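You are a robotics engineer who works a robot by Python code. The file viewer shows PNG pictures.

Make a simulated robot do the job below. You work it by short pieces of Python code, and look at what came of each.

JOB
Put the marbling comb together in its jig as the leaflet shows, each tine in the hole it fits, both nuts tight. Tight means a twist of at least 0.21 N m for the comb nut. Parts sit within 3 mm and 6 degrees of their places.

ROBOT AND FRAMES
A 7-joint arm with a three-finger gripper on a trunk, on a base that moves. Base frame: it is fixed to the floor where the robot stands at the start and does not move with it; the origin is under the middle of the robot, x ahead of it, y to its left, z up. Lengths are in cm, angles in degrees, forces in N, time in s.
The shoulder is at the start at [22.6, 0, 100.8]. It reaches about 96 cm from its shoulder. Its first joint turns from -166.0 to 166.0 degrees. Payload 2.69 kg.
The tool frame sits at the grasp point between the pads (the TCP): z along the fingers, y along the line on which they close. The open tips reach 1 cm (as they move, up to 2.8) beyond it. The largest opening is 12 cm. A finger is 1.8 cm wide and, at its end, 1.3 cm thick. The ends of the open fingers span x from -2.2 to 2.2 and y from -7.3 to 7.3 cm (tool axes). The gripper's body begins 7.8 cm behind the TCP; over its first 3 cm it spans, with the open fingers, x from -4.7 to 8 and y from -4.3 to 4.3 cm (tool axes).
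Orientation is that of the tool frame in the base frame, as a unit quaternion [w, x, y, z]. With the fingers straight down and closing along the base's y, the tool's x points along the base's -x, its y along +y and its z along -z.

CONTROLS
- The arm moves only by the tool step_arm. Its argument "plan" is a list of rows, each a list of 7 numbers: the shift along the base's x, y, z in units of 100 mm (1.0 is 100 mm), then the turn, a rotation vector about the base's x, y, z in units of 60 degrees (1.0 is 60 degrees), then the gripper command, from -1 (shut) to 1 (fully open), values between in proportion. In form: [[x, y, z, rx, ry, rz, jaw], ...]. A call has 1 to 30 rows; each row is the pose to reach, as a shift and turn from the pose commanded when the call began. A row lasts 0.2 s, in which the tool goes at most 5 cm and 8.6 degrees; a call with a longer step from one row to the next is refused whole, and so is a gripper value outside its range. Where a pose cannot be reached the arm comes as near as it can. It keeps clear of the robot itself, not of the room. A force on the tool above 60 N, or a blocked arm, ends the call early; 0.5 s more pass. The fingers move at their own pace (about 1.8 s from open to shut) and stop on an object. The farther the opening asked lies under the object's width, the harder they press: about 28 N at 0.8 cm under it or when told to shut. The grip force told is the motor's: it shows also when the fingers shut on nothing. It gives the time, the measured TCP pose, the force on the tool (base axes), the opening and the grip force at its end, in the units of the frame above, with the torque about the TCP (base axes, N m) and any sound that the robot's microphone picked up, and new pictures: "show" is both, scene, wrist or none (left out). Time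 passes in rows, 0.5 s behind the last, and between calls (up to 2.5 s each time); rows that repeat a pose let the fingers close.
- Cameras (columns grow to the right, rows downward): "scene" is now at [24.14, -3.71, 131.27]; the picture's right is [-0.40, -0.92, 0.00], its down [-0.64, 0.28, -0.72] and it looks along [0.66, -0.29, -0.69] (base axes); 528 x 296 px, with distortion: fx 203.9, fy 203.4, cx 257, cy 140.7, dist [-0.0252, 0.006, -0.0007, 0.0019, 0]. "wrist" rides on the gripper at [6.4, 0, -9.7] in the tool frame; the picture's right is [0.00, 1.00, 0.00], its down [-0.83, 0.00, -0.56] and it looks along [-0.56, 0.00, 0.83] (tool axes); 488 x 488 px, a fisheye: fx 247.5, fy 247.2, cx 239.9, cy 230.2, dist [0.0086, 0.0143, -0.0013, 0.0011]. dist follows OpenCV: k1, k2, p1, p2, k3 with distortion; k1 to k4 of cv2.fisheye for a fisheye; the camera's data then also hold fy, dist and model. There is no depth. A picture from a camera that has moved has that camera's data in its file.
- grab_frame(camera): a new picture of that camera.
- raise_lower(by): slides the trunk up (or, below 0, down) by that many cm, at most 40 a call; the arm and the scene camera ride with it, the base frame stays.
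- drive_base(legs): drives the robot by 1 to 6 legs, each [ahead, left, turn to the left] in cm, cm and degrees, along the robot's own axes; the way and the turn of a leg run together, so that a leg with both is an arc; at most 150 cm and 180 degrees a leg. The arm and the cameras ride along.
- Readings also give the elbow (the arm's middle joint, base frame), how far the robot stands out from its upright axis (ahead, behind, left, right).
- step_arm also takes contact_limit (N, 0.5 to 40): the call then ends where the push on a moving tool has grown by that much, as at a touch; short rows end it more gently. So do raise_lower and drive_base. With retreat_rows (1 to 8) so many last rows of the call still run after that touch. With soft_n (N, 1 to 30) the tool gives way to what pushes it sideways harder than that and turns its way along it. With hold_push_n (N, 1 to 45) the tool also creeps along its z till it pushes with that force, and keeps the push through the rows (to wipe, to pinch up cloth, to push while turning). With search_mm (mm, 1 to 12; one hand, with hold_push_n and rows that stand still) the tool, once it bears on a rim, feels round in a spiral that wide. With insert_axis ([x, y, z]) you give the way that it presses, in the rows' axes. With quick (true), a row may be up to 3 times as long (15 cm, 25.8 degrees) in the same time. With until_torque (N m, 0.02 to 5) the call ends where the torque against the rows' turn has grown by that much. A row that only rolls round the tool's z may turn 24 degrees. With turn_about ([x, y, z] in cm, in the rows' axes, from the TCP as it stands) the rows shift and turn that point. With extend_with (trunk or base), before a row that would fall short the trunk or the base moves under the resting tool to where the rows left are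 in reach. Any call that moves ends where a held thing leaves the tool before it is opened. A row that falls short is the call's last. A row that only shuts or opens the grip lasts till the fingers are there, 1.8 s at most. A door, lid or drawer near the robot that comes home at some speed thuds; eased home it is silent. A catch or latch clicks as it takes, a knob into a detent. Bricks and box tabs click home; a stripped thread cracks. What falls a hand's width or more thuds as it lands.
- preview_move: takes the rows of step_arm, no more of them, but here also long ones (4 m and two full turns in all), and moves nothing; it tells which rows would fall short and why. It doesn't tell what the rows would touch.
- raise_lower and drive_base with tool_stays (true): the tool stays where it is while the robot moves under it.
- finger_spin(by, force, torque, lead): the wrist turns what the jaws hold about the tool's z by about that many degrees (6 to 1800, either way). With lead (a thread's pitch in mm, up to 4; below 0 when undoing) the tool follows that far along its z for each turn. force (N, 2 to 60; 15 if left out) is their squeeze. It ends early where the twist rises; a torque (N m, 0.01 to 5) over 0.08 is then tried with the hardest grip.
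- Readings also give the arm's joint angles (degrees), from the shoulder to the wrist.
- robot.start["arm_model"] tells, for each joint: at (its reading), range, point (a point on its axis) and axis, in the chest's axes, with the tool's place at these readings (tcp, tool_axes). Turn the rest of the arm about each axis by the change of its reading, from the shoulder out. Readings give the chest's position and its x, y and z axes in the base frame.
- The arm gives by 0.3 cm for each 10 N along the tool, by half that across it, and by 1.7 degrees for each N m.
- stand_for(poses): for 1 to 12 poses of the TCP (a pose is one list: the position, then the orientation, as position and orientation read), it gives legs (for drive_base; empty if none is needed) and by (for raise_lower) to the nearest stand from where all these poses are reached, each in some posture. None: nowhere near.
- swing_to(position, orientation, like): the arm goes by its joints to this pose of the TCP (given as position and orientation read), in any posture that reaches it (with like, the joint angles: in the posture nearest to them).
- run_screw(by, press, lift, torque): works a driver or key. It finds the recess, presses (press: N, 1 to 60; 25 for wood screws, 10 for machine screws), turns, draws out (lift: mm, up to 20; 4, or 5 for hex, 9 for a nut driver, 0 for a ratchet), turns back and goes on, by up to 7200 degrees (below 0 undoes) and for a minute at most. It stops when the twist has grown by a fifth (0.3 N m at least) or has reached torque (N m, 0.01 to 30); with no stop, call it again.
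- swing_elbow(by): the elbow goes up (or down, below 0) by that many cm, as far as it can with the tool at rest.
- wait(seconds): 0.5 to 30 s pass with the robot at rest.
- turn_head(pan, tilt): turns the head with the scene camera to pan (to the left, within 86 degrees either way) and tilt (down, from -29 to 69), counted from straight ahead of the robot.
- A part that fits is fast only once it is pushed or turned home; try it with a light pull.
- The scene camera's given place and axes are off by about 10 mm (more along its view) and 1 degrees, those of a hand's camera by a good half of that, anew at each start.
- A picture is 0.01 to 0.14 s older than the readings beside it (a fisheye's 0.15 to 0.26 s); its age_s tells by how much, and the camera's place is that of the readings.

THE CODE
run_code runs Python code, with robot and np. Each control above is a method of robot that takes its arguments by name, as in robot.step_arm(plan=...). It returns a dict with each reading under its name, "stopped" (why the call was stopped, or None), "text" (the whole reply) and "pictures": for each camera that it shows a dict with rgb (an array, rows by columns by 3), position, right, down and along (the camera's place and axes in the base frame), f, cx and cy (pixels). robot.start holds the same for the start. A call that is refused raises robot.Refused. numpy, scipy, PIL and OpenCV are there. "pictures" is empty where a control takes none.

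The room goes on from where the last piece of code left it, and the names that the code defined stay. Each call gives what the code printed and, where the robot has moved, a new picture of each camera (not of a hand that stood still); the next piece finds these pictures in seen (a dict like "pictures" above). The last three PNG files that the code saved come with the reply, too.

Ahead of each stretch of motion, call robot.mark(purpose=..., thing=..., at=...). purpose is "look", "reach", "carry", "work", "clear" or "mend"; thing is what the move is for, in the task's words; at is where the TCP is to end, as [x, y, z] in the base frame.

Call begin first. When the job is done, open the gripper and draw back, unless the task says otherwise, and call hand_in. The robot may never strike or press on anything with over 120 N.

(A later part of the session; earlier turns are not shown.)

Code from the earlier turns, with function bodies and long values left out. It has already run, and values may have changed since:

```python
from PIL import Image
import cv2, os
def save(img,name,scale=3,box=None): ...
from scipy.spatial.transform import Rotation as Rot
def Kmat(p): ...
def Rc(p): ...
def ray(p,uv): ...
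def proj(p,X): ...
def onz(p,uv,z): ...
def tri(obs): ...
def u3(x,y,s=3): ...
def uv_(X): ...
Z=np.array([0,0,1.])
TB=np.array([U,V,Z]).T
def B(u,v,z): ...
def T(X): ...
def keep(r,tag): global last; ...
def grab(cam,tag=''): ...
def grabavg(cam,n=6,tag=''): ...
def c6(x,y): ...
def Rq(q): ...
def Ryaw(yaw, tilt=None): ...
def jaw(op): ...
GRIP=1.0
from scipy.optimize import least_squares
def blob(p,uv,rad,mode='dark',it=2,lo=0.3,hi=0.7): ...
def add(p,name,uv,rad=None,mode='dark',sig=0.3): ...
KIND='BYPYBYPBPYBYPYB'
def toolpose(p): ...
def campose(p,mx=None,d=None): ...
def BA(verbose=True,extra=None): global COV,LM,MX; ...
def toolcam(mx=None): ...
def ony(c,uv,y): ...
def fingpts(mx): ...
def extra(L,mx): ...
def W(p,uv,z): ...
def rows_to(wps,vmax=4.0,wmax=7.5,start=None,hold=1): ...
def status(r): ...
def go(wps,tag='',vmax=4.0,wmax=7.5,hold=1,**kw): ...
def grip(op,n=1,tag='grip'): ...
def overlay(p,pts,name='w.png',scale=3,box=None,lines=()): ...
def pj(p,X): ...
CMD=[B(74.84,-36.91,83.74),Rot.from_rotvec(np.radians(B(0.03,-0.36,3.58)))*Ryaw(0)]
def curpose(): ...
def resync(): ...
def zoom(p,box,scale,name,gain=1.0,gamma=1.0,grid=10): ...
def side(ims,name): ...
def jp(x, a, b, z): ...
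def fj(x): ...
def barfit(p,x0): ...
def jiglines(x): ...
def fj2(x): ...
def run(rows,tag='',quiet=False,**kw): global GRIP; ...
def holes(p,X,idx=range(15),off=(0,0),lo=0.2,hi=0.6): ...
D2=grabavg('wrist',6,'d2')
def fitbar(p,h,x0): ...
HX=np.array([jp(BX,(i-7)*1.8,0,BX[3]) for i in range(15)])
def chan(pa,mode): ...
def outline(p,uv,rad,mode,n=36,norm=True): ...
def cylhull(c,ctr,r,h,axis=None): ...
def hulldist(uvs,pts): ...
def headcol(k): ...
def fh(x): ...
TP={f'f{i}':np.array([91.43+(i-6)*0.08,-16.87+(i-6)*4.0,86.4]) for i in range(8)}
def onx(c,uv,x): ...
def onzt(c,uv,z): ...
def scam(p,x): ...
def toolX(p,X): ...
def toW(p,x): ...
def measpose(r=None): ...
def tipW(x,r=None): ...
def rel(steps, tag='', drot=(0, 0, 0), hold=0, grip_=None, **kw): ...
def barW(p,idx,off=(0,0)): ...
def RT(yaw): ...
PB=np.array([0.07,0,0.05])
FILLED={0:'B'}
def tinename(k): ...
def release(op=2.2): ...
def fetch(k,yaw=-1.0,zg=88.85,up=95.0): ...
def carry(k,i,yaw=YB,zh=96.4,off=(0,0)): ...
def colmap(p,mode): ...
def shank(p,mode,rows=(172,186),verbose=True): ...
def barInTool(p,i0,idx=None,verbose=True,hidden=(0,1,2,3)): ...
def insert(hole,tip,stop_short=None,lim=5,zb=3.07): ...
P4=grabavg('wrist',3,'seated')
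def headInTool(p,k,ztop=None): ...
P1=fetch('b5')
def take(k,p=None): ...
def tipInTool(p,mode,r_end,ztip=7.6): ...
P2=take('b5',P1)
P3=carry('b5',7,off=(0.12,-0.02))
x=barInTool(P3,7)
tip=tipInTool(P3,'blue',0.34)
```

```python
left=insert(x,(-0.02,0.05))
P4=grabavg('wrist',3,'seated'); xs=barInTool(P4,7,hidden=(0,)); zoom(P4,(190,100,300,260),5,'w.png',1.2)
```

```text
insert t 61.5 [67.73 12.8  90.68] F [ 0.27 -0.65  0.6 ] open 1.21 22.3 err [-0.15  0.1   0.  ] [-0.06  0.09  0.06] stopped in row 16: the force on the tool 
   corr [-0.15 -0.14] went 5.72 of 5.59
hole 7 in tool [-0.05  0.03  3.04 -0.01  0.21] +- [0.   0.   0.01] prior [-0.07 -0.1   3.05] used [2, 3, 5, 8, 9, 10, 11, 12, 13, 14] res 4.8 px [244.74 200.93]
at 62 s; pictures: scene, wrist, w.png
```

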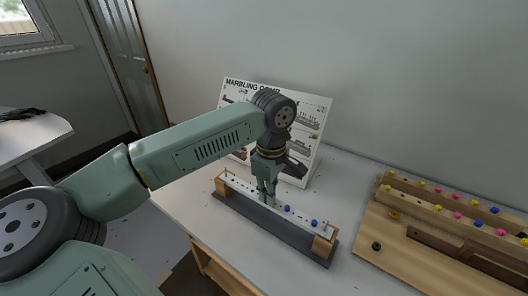

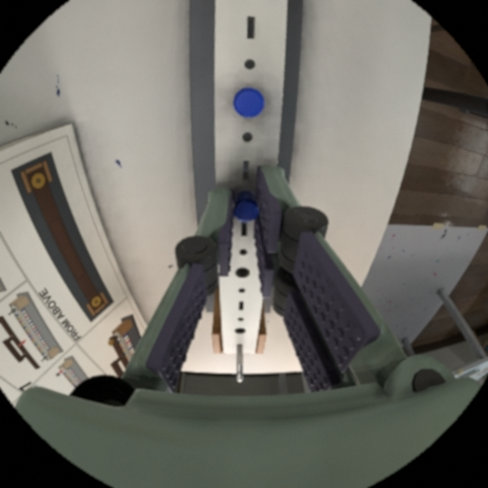

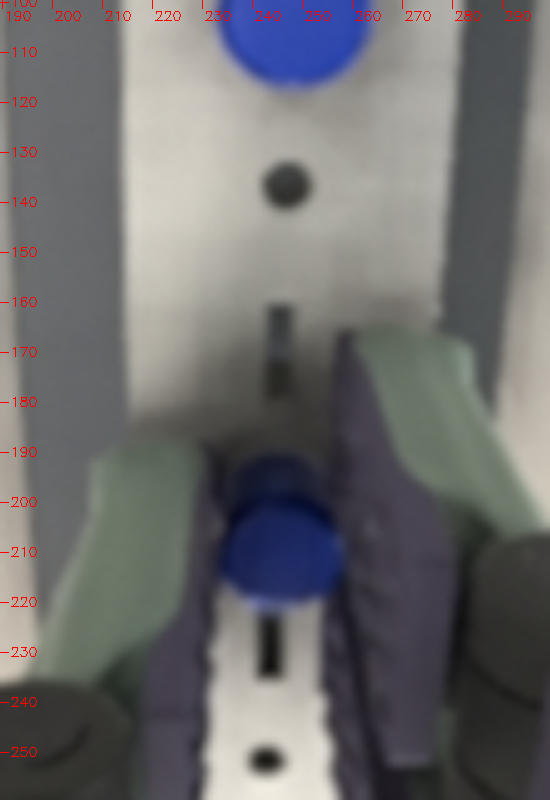

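```python
FILLED[7]='B'
def clear_mark(name): p=T(CMD[0]); robot.mark(purpose='clear',thing=name,at=list(B(p[0],p[1],95)))
clear_mark('blue tine'); release()
P1=fetch('f2'); P2=take('f2',P1)
P3=carry('f2',10,off=(0.04,-0.07))
x=barInTool(P3,10); tip=tipInTool(P3,'blue',0.34); print('tip',tip)
side([zoom(P1,(205,100,285,240),6,None,1.4),zoom(P2,(205,100,285,240),6,None,1.4),zoom(P3,(205,100,285,240),6,None,1.2)],'w.png')
save(P2['rgb'],'w2.png',2)
```

```text
open t 62.1 [67.73 12.8  90.68] F [-0.38 -0.36  0.32] open 2.21 0.0 err [-0.15  0.1   0.  ] [-0.06  0.09  0.06]  
to f2 t 66.2 [ 91.01 -33.07  88.85] F [-0.46 -0.19 -0.1 ] open 2.4 0.1 err [-0.17 -0.12  0.  ] [ 0.23 -0.11  0.14]  
   head in tool [-0.16 -0.02  2.52] 0.5
grip t 67.1 [ 90.99 -32.77  88.89] F [0.89 0.47 0.2 ] open 1.3 20.7 err [-0.26  0.02  0.04] [ 0.01  0.18 -0.11]  
hover t 71.8 [67.81 18.25 96.4 ] F [ 0.47  0.06 -0.04] open 1.3 21.7 err [-0.2   0.05  0.  ] [0.1  0.12 0.06]  
hole 10 in tool [0.01 0.09 8.78 0.05 0.12] +- [0.01 0.01 0.03] prior [ 0.02 -0.08  8.77] used [5, 6, 8, 9, 14] res 2.2 px [243.88 166.11]
shank col@172 243.98 col@186 244.28 width [11.91 12.57 13.19] tip row 165.2 contrast 48.0
tip [0.15 0.06]
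at 72 s; pictures: scene, wrist, w.png, w2.png
```

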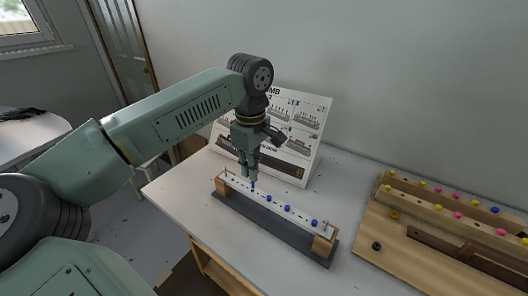

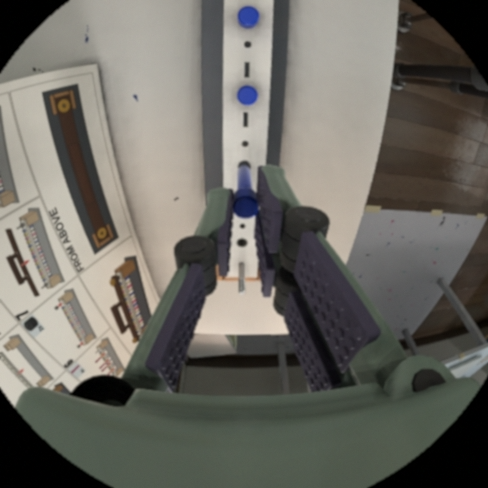

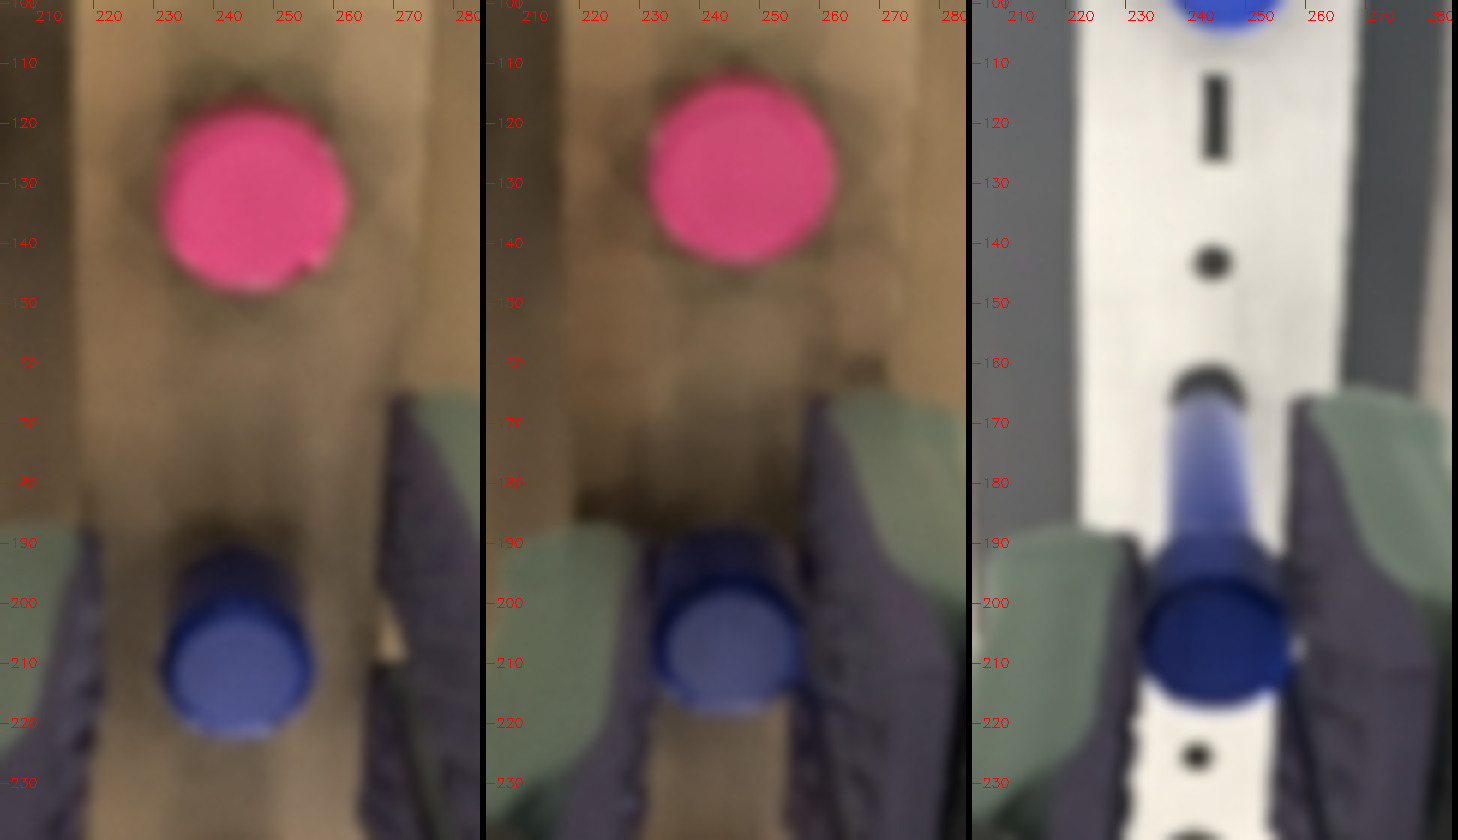

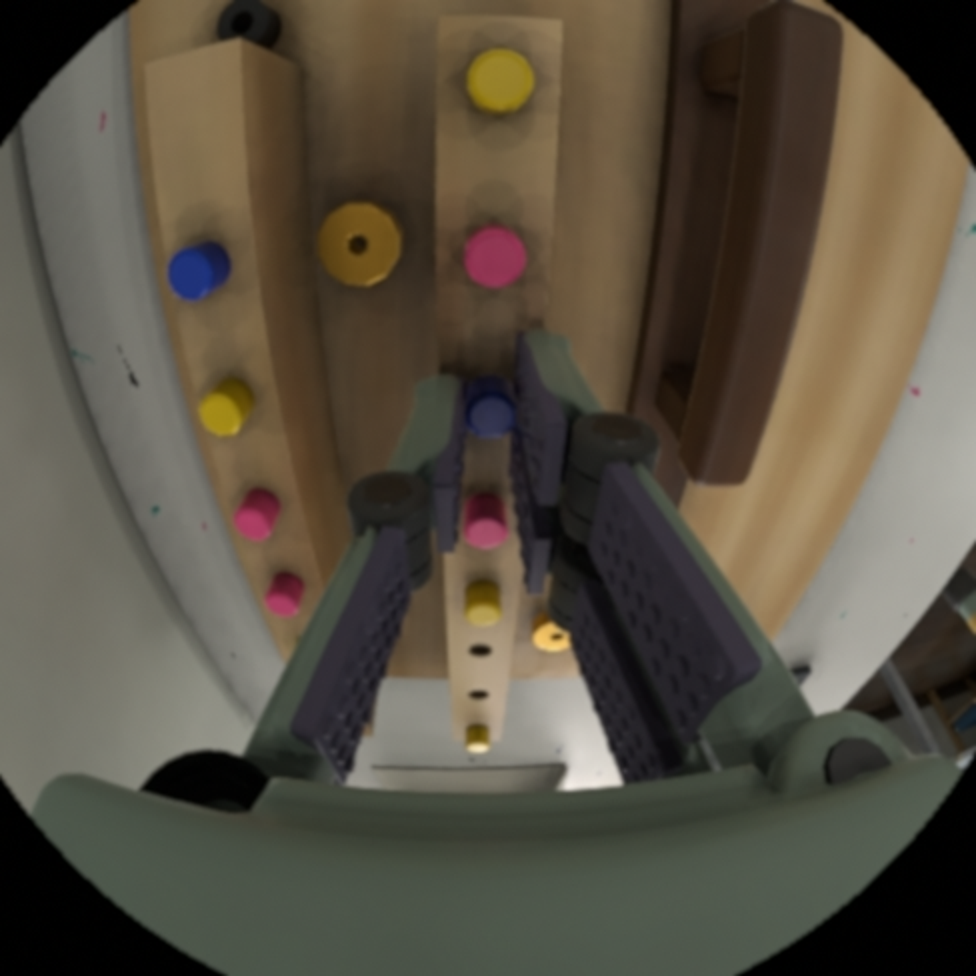

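```python
PF2=P2
left=insert(x,(0.14,0.06))
P4=grabavg('wrist',3,'seated'); xs=barInTool(P4,10,hidden=(0,)); zoom(P4,(190,100,300,260),5,'w.png',1.2)
```

```text
insert t 75.6 [67.77 18.43 90.72] F [-0.26  0.11  0.1 ] open 1.3 21.4 err [-0.21  0.1   0.  ] [0.1  0.12 0.06] stopped in row 16: the force on the tool 
   corr [-0.03  0.13] went 5.68 of 5.71
hole 10 in tool [ 0.11  0.03  3.08 -0.1   0.29] +- [0.01 0.   0.01] prior [ 0.17 -0.13  3.09] used [5, 6, 8, 12, 13, 14] res 2.1 px [244.82 198.02]
at 76 s; pictures: scene, wrist, w.png
```

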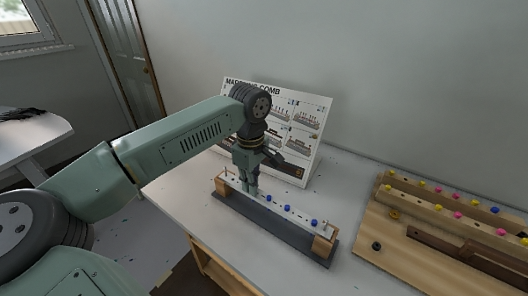

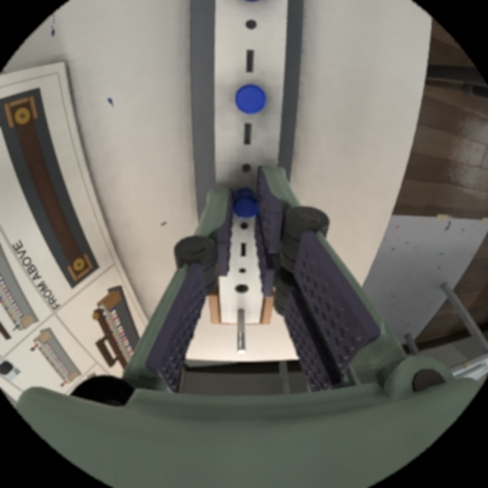

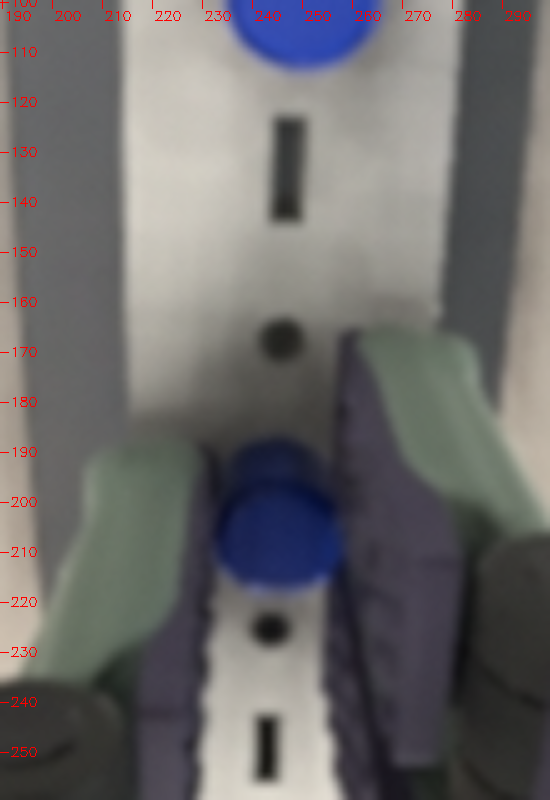

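```python
FILLED[10]='B'
def take(k,p=None,gain=0.6):
    d=np.zeros(3)
    if p is not None:
        h,e=headInTool(p,k,1.92); d=CMD[1].apply([h[0]+0.02,h[1]-0.04,0])*gain
        print('   head in tool',h,round(e,2))
        if np.linalg.norm(d)>0.35: raise RuntimeError('head far off')
        if np.linalg.norm(d)<0.055: d*=0
    row=[float(x) for x in d/10]+[0,0,0]
    run([row+[jaw(1.8)],row+[jaw(0.4)]] if d.any() else [row+[jaw(0.4)]],'grip',quiet=True)
    assert 1.05<last['opening']<1.45 and last['grasp_force']>10, 'grip'
    return grabavg('wrist',4,'held '+k)
clear_mark('blue tine'); release()
P1=fetch('b0'); P2=take('b0',P1); PB0=P2
P3=carry('b0',14,off=(0.04,-0.02)); status(last)
x=barInTool(P3,14); tip=tipInTool(P3,'blue',0.34); print('tip',tip)
side([zoom(P1,(205,100,285,240),6,None,1.4),zoom(P2,(205,100,285,240),6,None,1.4),zoom(P3,(205,100,285,240),6,None,1.2)],'w.png')
save(P2['rgb'],'w2.png',2)
```

```text
open t 76.2 [67.77 18.43 90.71] F [-0.25  0.16  0.15] open 2.2 0.0 err [-0.21  0.1  -0.01] [0.1  0.12 0.06]  
to b0 t 80.8 [ 98.5  -37.    88.91] F [ 0.35 -0.07  0.9 ] open 2.36 0.0 err [-0.07  0.11  0.06] [0.1  0.12 0.04]  
   head in tool [-0.03 -0.12  2.52] 0.25
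grip t 82.1 [ 98.43 -37.16  88.83] F [ 0.2  0.3 -0.4] open 1.19 21.8 err [-0.24 -0.05 -0.02] [0.1  0.12 0.04]  
hover t 87.2 [67.97 25.37 96.53] F [ 0.09 -0.12 -0.16] open 1.19 21.2 err [-0.11 -0.08  0.13] [ 0.1   0.12 -0.36]  
t 87.2 uvz [67.97 25.37 96.53] rot [ 0.25 -0.03 -0.86] F [ 0.09 -0.12 -0.16] M [-0.01 -0.   -0.02] open 1.19 grip 21.2 stopped None
   joints [-99.5, 105.2, 74.6, 96.8, 73.0, 102.9, 89.6] elbow [ 33.34  22.73 110.89] trunk 3.0
hole 14 in tool [ 0.01 -0.06  8.72  0.08  0.37] +- [0.01 0.01 0.05] prior [-0.06  0.    8.9 ] used [8, 9, 11, 12, 13] res 2.4 px [241.81 166.41]
shank col@172 244.31 col@186 244.85 width [11.57 12.09 13.01] tip row 167.8 contrast 45.0
tip [-0.05  0.08]
at 87 s; pictures: scene, wrist, w.png, w2.png
```

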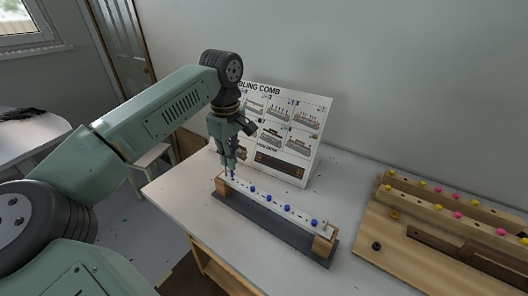

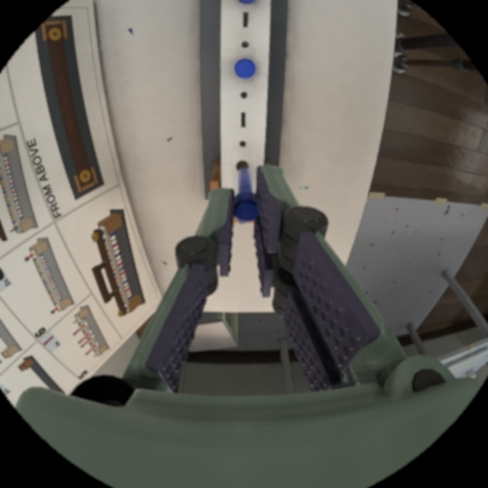

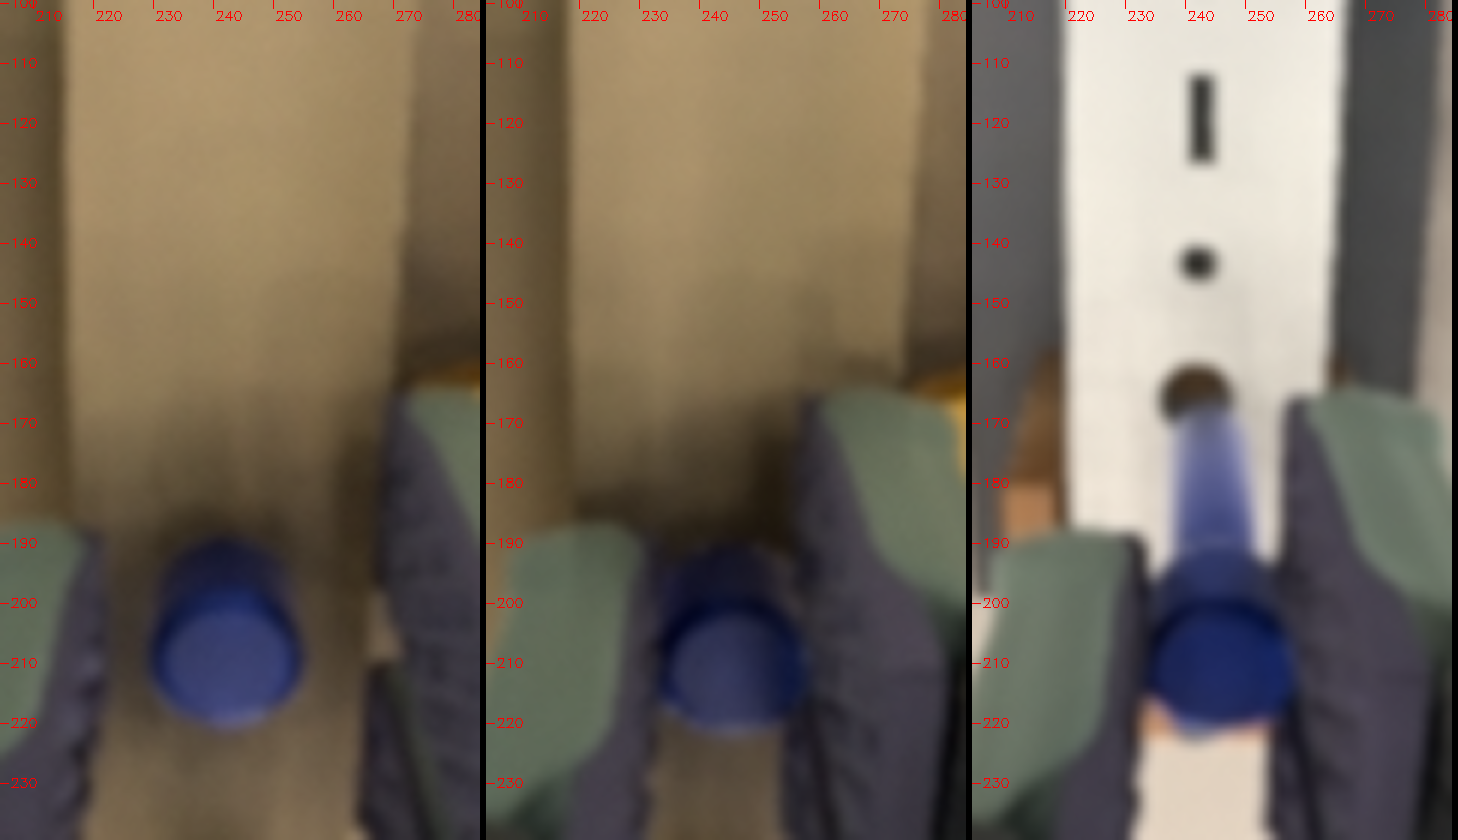

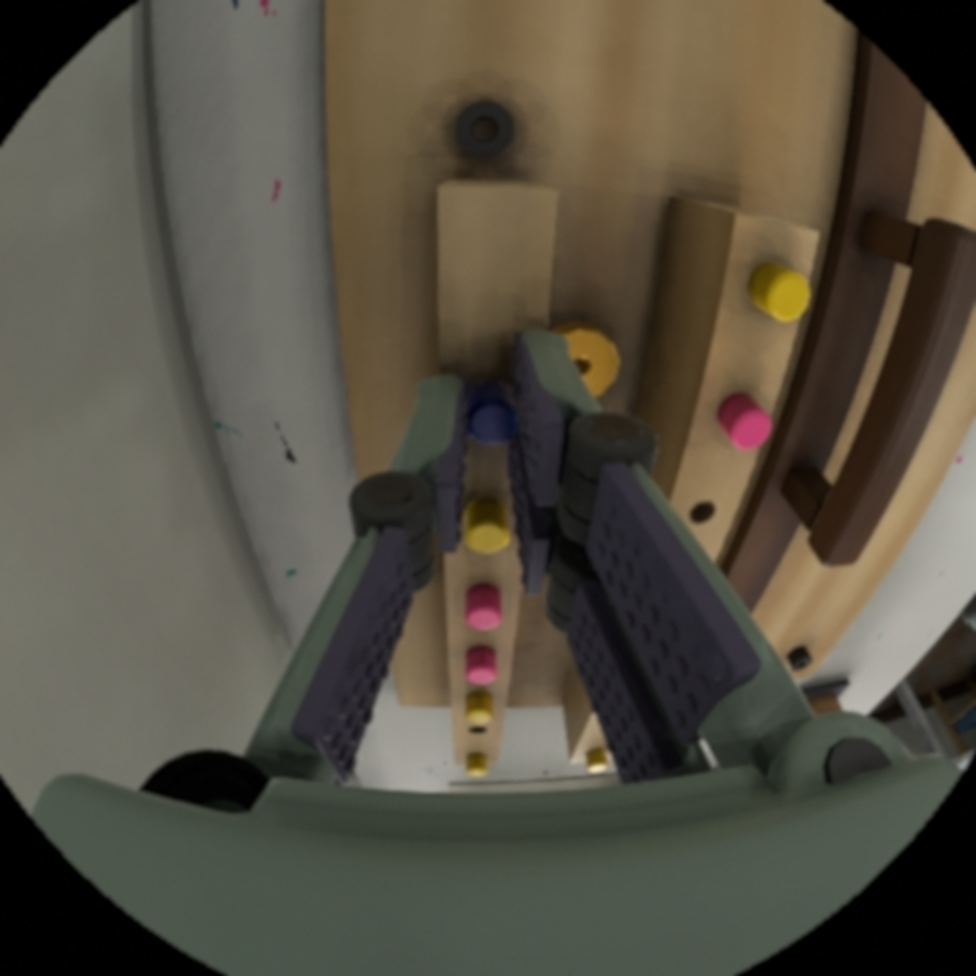

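```python
PH14=P3
left=insert(x,(-0.04,0.08))
P4=grabavg('wrist',3,'seated'); xs=barInTool(P4,14,hidden=(0,)); zoom(P4,(190,100,300,260),5,'w.png',1.2)
def leafrect(p,s=32):
    BL=np.array([78.9,49.3,79.9]); BR=np.array([82.6,7.2,79.9]); ex=(BR-BL)/np.linalg.norm(BR-BL); n=np.cross(Z,ex); n=n if n[0]>0 else -n
    up=np.cos(np.radians(33))*Z+np.sin(np.radians(33))*n
    xs,ys=np.meshgrid(np.arange(-2,45,1/s),np.arange(32,-1,-1/s)); X=BL+xs[...,None]*ex+ys[...,None]*up
    uv=pj(p,X.reshape(-1,3)).reshape(*xs.shape,2).astype(np.float32)
    return cv2.remap(p['rgb'],uv[...,0],uv[...,1],cv2.INTER_CUBIC)
Image.fromarray(leafrect(PH14)).save('l1.png'); Image.fromarray(leafrect(D2)).save('l2.png')
```

```text
insert t 91.2 [68.09 25.34 90.81] F [-0.16  0.91  0.3 ] open 1.19 20.4 err [-0.14 -0.06  0.  ] [ 0.1   0.12 -0.36] stopped in row 17: the force on the tool 
   corr [ 0.14 -0.05] went 5.59 of 5.65
hole 14 in tool [ 0.01  0.13  2.99 -0.18  0.27] +- [0.01 0.01 0.04] prior [-0.11  0.12  3.18] used [9, 11, 12, 13] res 2.2 px [246.59 200.4 ]
at 91 s; pictures: scene, wrist, w.png, l1.png, l2.png
```

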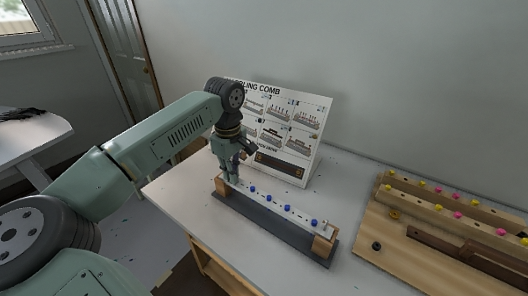

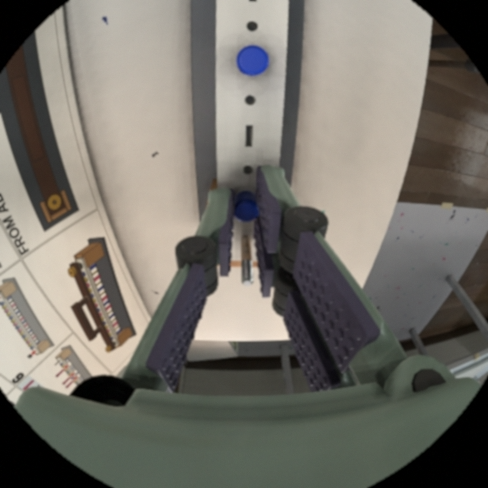

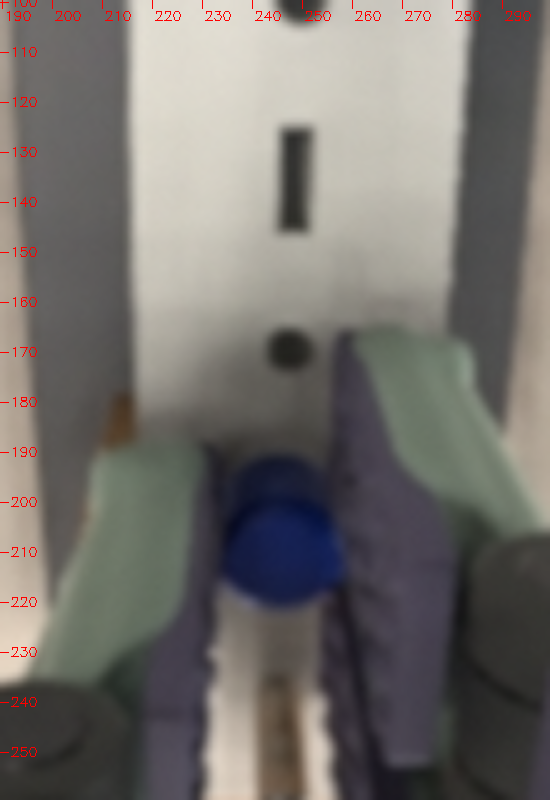

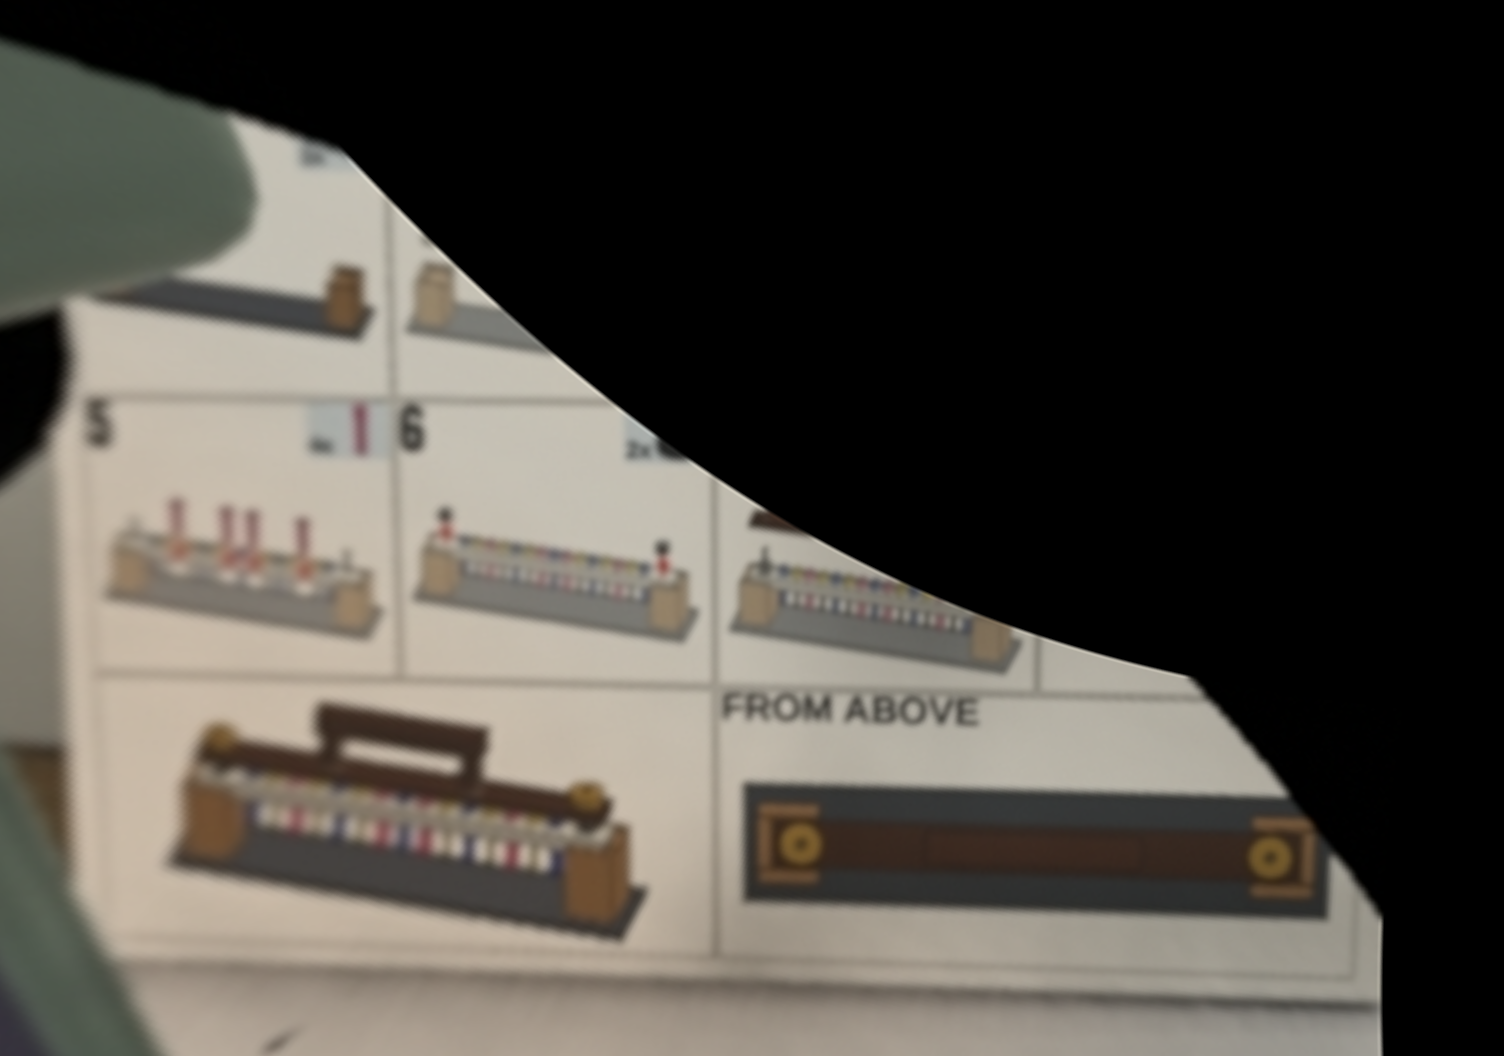

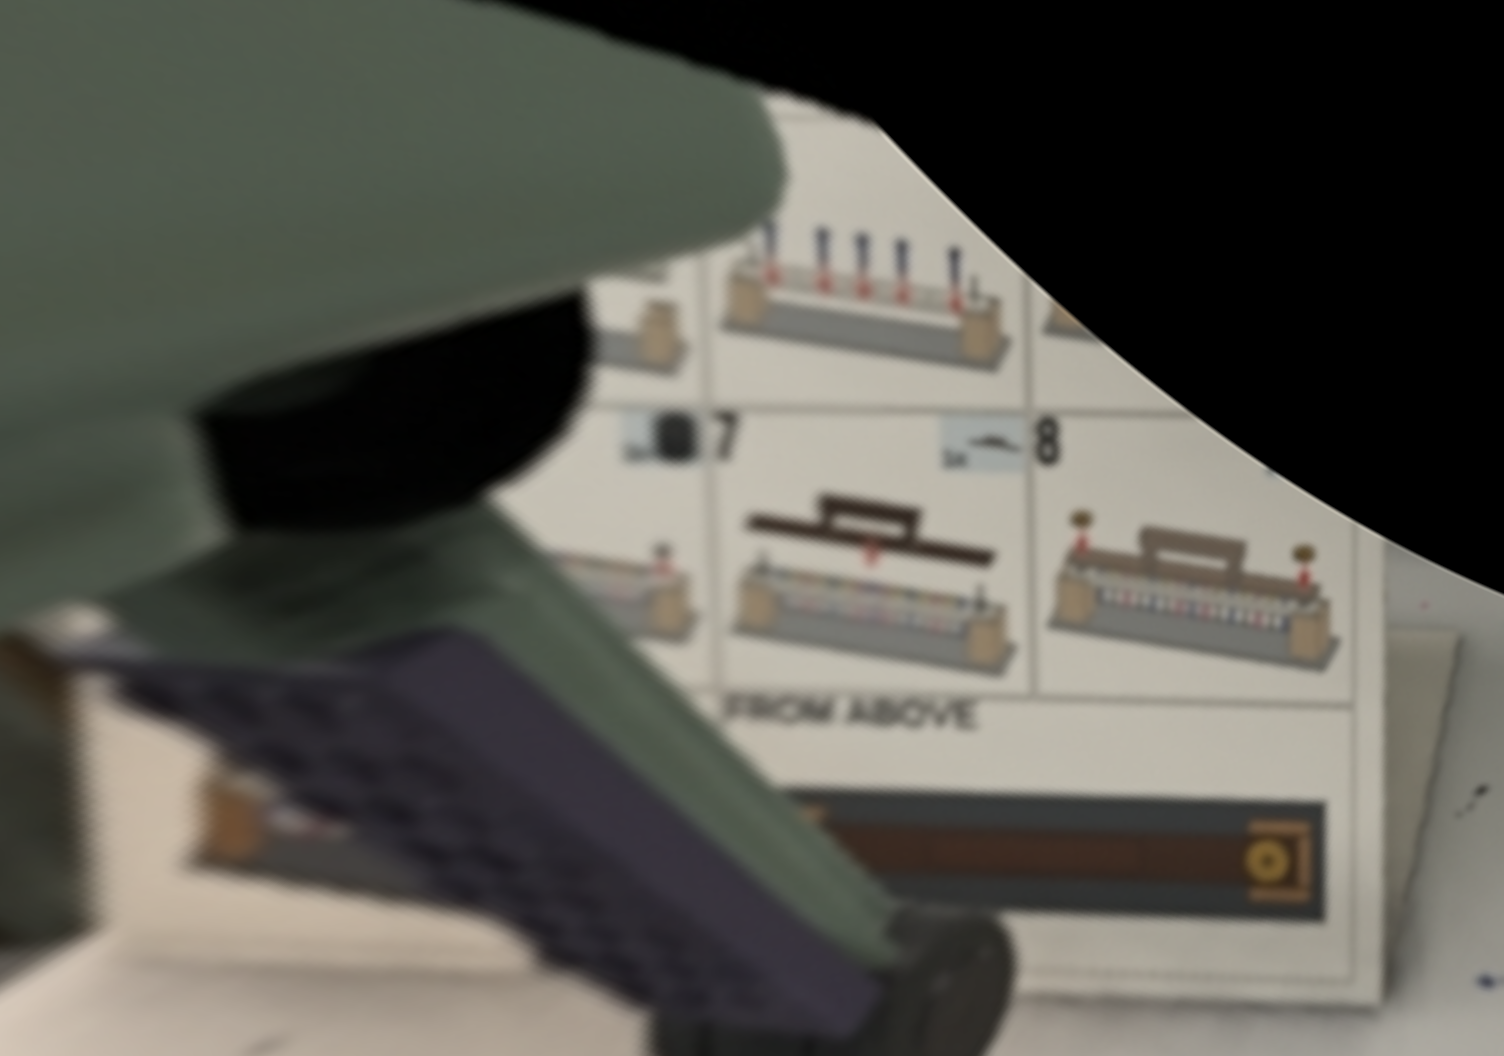

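```python
FILLED[14]='B'
clear_mark('blue tine'); release()
P1=fetch('f7'); P2=take('f7',P1)
P3=carry('f7',13,off=(0.1,-0.02))
x=barInTool(P3,13); tip=tipInTool(P3,'yellow',0.13); print('tip',tip)
side([zoom(P2,(215,130,275,230),10,None,1.4),zoom(P3,(215,130,275,230),10,None,1.1)],'w.png')
S=grabavg('scene',4,'hov'); zoom(S,(215,150,275,200),14,'s.png',1.2)
```

```text
open t 91.8 [68.1  25.33 90.8 ] F [-0.04  0.11  0.36] open 2.21 0.1 err [-0.12 -0.06 -0.01] [0.17 0.21 0.15]  
to f7 t 95.6 [ 91.55 -12.98  88.86] F [-0.34  0.29  0.4 ] open 2.39 0.0 err [-0.03 -0.03  0.01] [0.1  0.12 0.14]  
   head in tool [-0.04  0.1   2.52] 0.69
grip t 96.6 [ 91.55 -12.98  88.84] F [ 0.05  0.02 -0.16] open 1.22 19.9 err [-0.03 -0.03 -0.01] [0.1  0.12 0.14]  
hover t 100.6 [68.   23.45 96.33] F [-0.19  0.09  0.16] open 1.22 20.1 err [-0.12 -0.19 -0.07] [ 0.1   0.12 -0.26]  
hole 13 in tool [-0.02  0.06  8.59  0.01  0.33] +- [0.01 0.01 0.04] prior [-0.16  0.06  8.7 ] used [8, 9, 11, 12] res 0.9 px [243.49 167.34]
shank col@172 243.82 col@186 244.58 width [5.47 5.75 5.23] tip row 170.5 contrast 51.0
tip [-0.05  0.06]
at 101 s; pictures: scene, wrist, w.png, s.png
```

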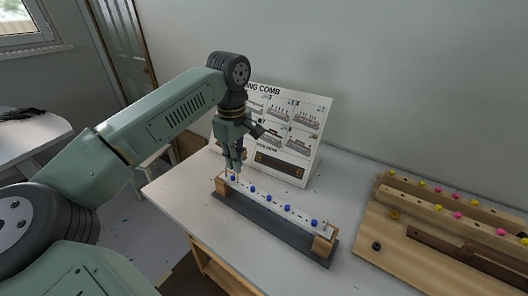

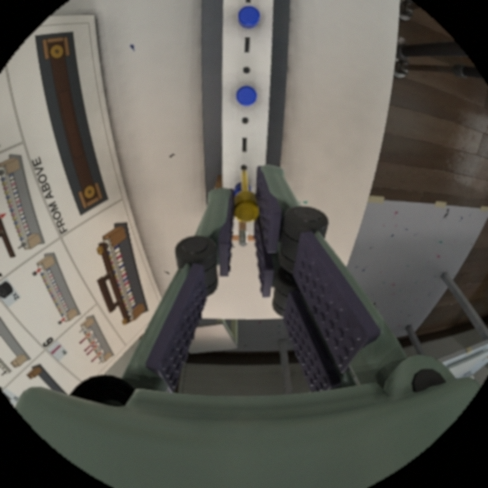

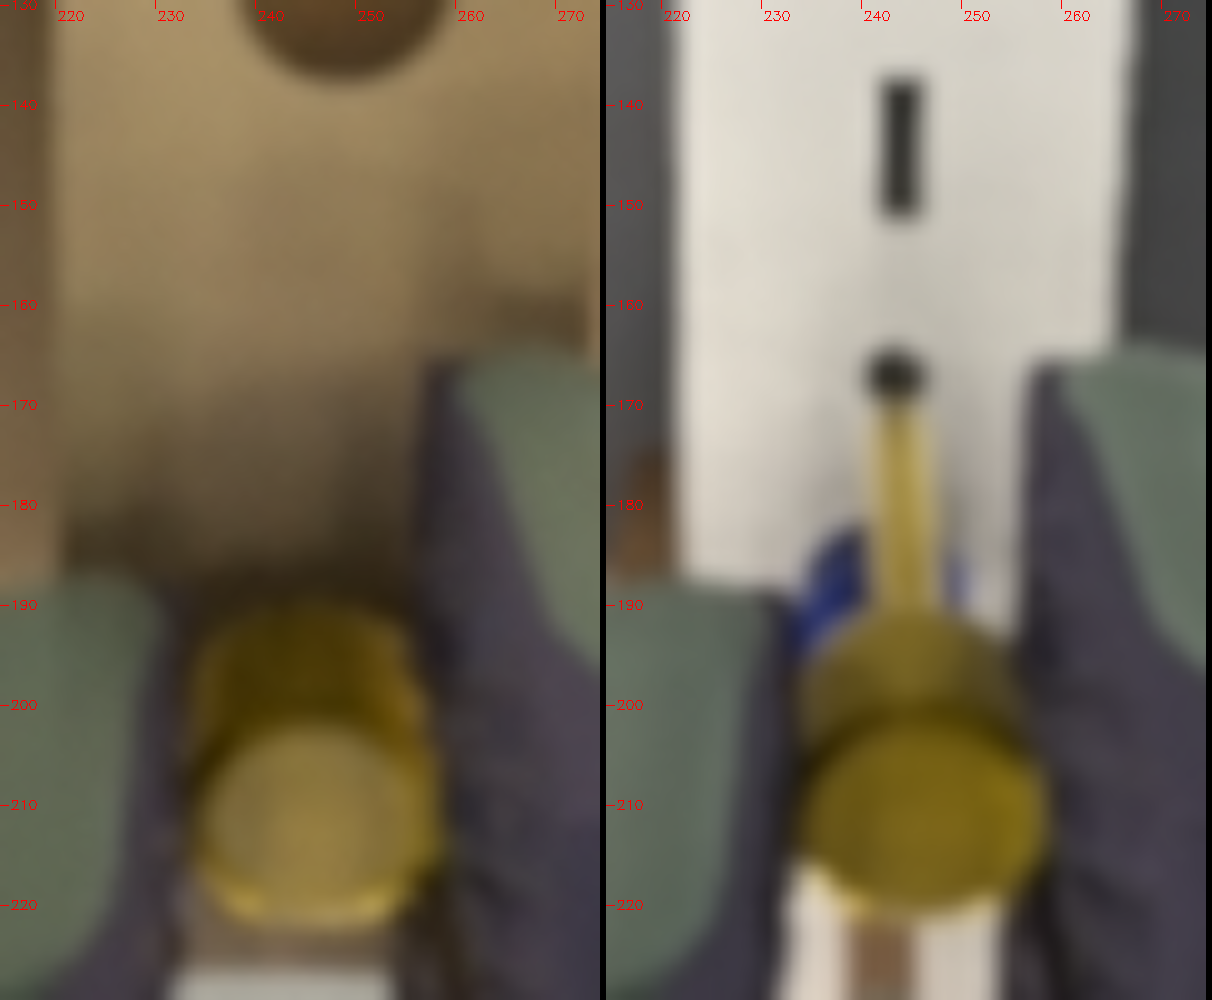

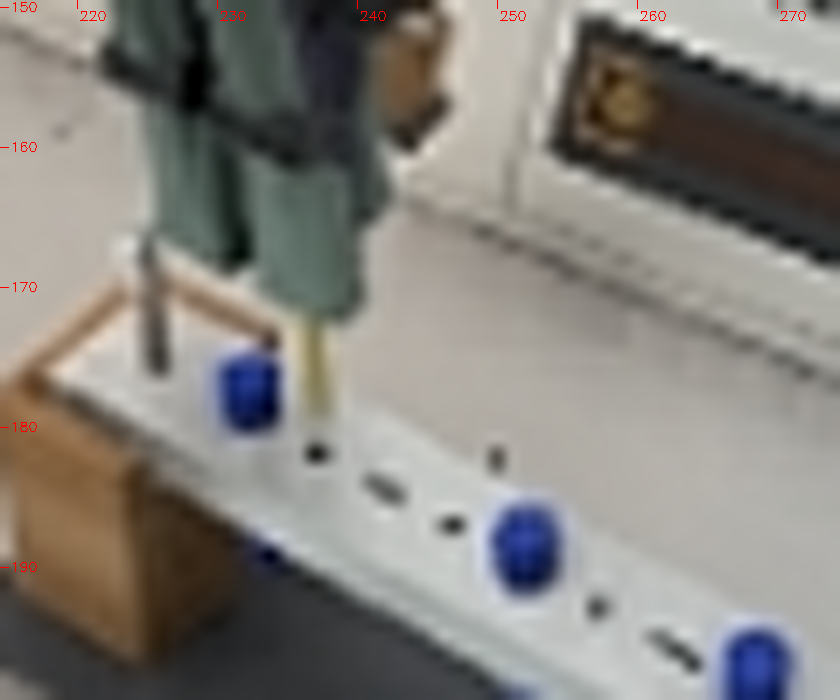

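```python
def insert(hole,tip,stop_short=None,lim=4,zb=3.07,dyaw=0):
    d=T(CMD[1].apply([hole[0]-tip[0],hole[1]-tip[1],0])); tr=hole[2]-zb; gap=hole[2]-7.7
    p0=T(CMD[0]); R0=CMD[1]; R1=Rot.from_rotvec(np.radians(dyaw)*Z)*R0
    e=T(R0.apply([tip[0],tip[1],0])-R1.apply([tip[0],tip[1],0]))
    def P(dz,ex=0): return p0+[d[0],d[1],-dz]+e*ex
    wps=[(P(max(gap-0.55,0.15)),R0,GRIP,0.45),(P(gap+0.5),R0,GRIP,0.35),(P(tr-1.6,1),R1,GRIP,0.5)]
    if stop_short is None: wps+=[(P(tr-0.3,1),R1,GRIP,0.5),(P(tr+0.4,1),R1,GRIP,0.2)]
    else: wps+=[(P(tr-stop_short,1),R1,GRIP,0.4)]
    r=go(wps,'insert',hold=0,contact_limit=lim,quiet=True); went=p0[2]-T(CMD[0])[2]
    print('   corr',d[:2],'went',round(went,2),'of',round(tr,2)); return tr-went
left=insert(x,tip,dyaw=10)
P4=grabavg('wrist',3,'seated'); zoom(P4,(190,100,300,260),6,'w.png',1.2)
```

```text
insert t 104.5 [68.16 23.63 90.65] F [0.59 0.67 0.  ] open 1.22 19.5 err [ 0.03 -0.01  0.  ] [-0.02  0.17 -0.17] stopped in row 17: the force on the tool 
   corr [-0.   -0.02] went 5.75 of 5.52
at 105 s; pictures: scene, wrist, w.png
```

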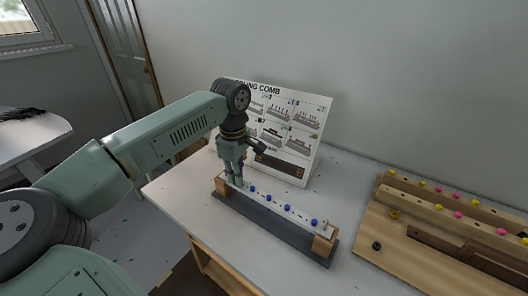

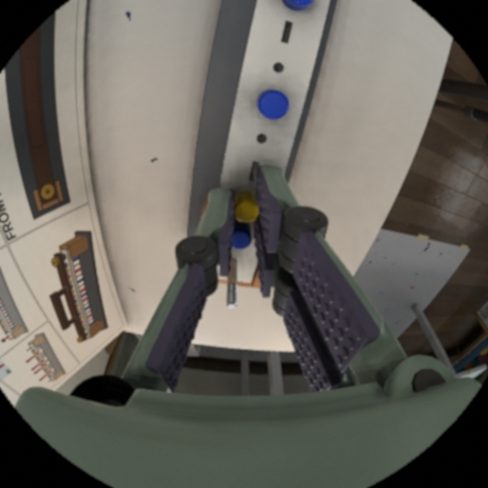

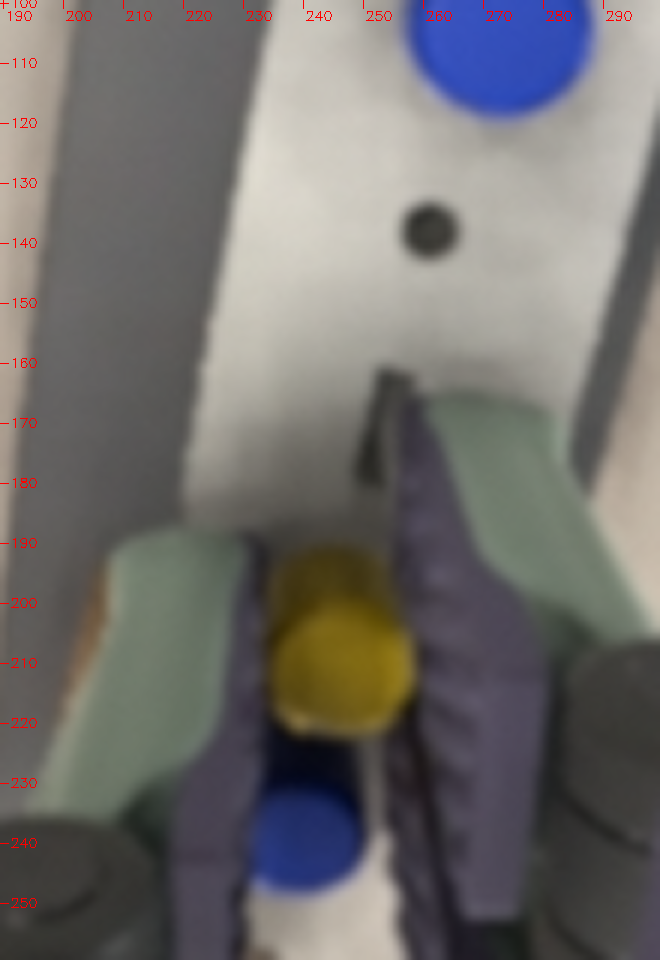

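```python
FILLED[13]='Y'
def yellow(k,i,dyaw,prev='yellow tine',off=(0.08,-0.02)):
    global P1,P2,P3,P4,x,tip
    clear_mark(prev); release()
    P1=fetch(k); P2=take(k,P1)
    P3=carry(k,i,off=off)
    x=barInTool(P3,i,hidden=(1,2,3)); tip=tipInTool(P3,'yellow',0.13); print('tip',tip)
    ims=[zoom(P2,(215,130,275,230),7,None,1.4),zoom(P3,(215,130,275,230),7,None,1.1)]; side(ims,'w.png')
    assert x is not None and np.abs(x[:2]-tip).max()<0.35 and np.abs(tip).max()<0.25 and 8.3<x[2]<9.1
    left=insert(x,tip,dyaw=dyaw)
    P4=grabavg('wrist',3,'seated'); side(ims+[zoom(P4,(205,130,285,260),5.4,None,1.2)],'w.png')
    assert left<0.25,'not seated'
    FILLED[i]='Y'
def barInTool(p,i0,idx=None,verbose=True,hidden=(0,1,2,3)):
    t,R=p.get('_tp') or toolpose(p); c=toolcam()
    P0=R.inv().apply(HX[i0]@TB.T-t); d0=R.inv().apply((HX[14]-HX[0])@TB.T/25.2)
    if idx is None: idx=[i for i in range(15) if i not in FILLED and (i-i0) not in hidden and i!=i0 and not(i>i0 and (i-1) in FILLED)]
    def X(x,i): return x[:3]+Rot.from_rotvec(np.radians([0,x[3],x[4]])).apply(d0)*1.8*(i-i0)
    x=np.r_[P0,0,0]
    for it in range(3):
        ob=[]
        for i in idx:
            Xi=X(x,i); u=proj(c,Xi)[0]; sc=247/np.linalg.norm(Xi-c['position']); rad=sc*{'B':0.8,'Y':0.55,'P':0.85}[KIND[i]]
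            if not(rad<u[1]<380): continue
            b=blob(p,u,rad,lo=.25,hi=.65,it=3)
            if b is not None and np.linalg.norm(b-u)<(5,1.5,0.9)[it]: ob.append((i,b))
        if not ob: print('no holes'); return None
        s=least_squares(lambda x:np.r_[np.concatenate([(proj(c,X(x,i))[0]-u)/0.15 for i,u in ob]),(x[3:]-[0,0.15])/0.2,(x[:3]-P0)/[0.2,0.2,0.12]],x,loss='cauchy',f_scale=2); x=s.x
    sd=np.sqrt(np.diag(np.linalg.inv(s.jac.T@s.jac)))
    if verbose: print('hole',i0,'in tool',x,'+-',sd[:3],'prior',P0,'used',[i for i,_ in ob],'res',np.abs(s.fun[:2*len(ob)]).max().round(1),'px',proj(c,x[:3])[0])
    return x
yellow('b6',11,-10)
```

```text
open t 105.1 [68.16 23.63 90.65] F [-0.27 -0.08  0.08] open 2.18 0.1 err [ 0.03 -0.01  0.  ] [-0.02  0.17 -0.17]  
to b6 t 109.0 [ 98.99 -13.09  88.87] F [-0.47  0.35  0.9 ] open 2.42 0.0 err [-0.06  0.02  0.02] [ 0.07  0.28 -0.37]  
   head in tool [0.03 0.03 2.52] 0.36
grip t 110.3 [ 98.98 -13.08  88.87] F [-0.23 -0.17  0.06] open 1.21 28.1 err [-0.07  0.03  0.02] [ 0.07  0.28 -0.37]  
hover t 114.4 [68.12 20.27 96.41] F [ 0.16  0.03 -0.42] open 1.21 27.9 err [0.05 0.22 0.01] [ 0.17  0.21 -0.2 ]  
hole 11 in tool [0.15 0.15 8.74 0.01 0.28] +- [0.01 0.01 0.05] prior [0.24 0.2  8.78] used [5, 6, 8, 9] res 2.2 px [244.63 164.59]
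shank col@172 243.83 col@186 244.79 width [5.23 5.65 6.04] tip row 171.1 contrast 42.0
tip [-0.09  0.06]
insert t 118.3 [67.73 19.79 90.63] F [-0.07  0.95  0.9 ] open 1.21 27.8 err [-0.24 -0.    0.  ] [ 0.07 -0.13  0.13] stopped in row 17: the force on the tool 
   corr [-0.09 -0.24] went 5.77 of 5.67
at 118 s; pictures: scene, wrist, w.png
```

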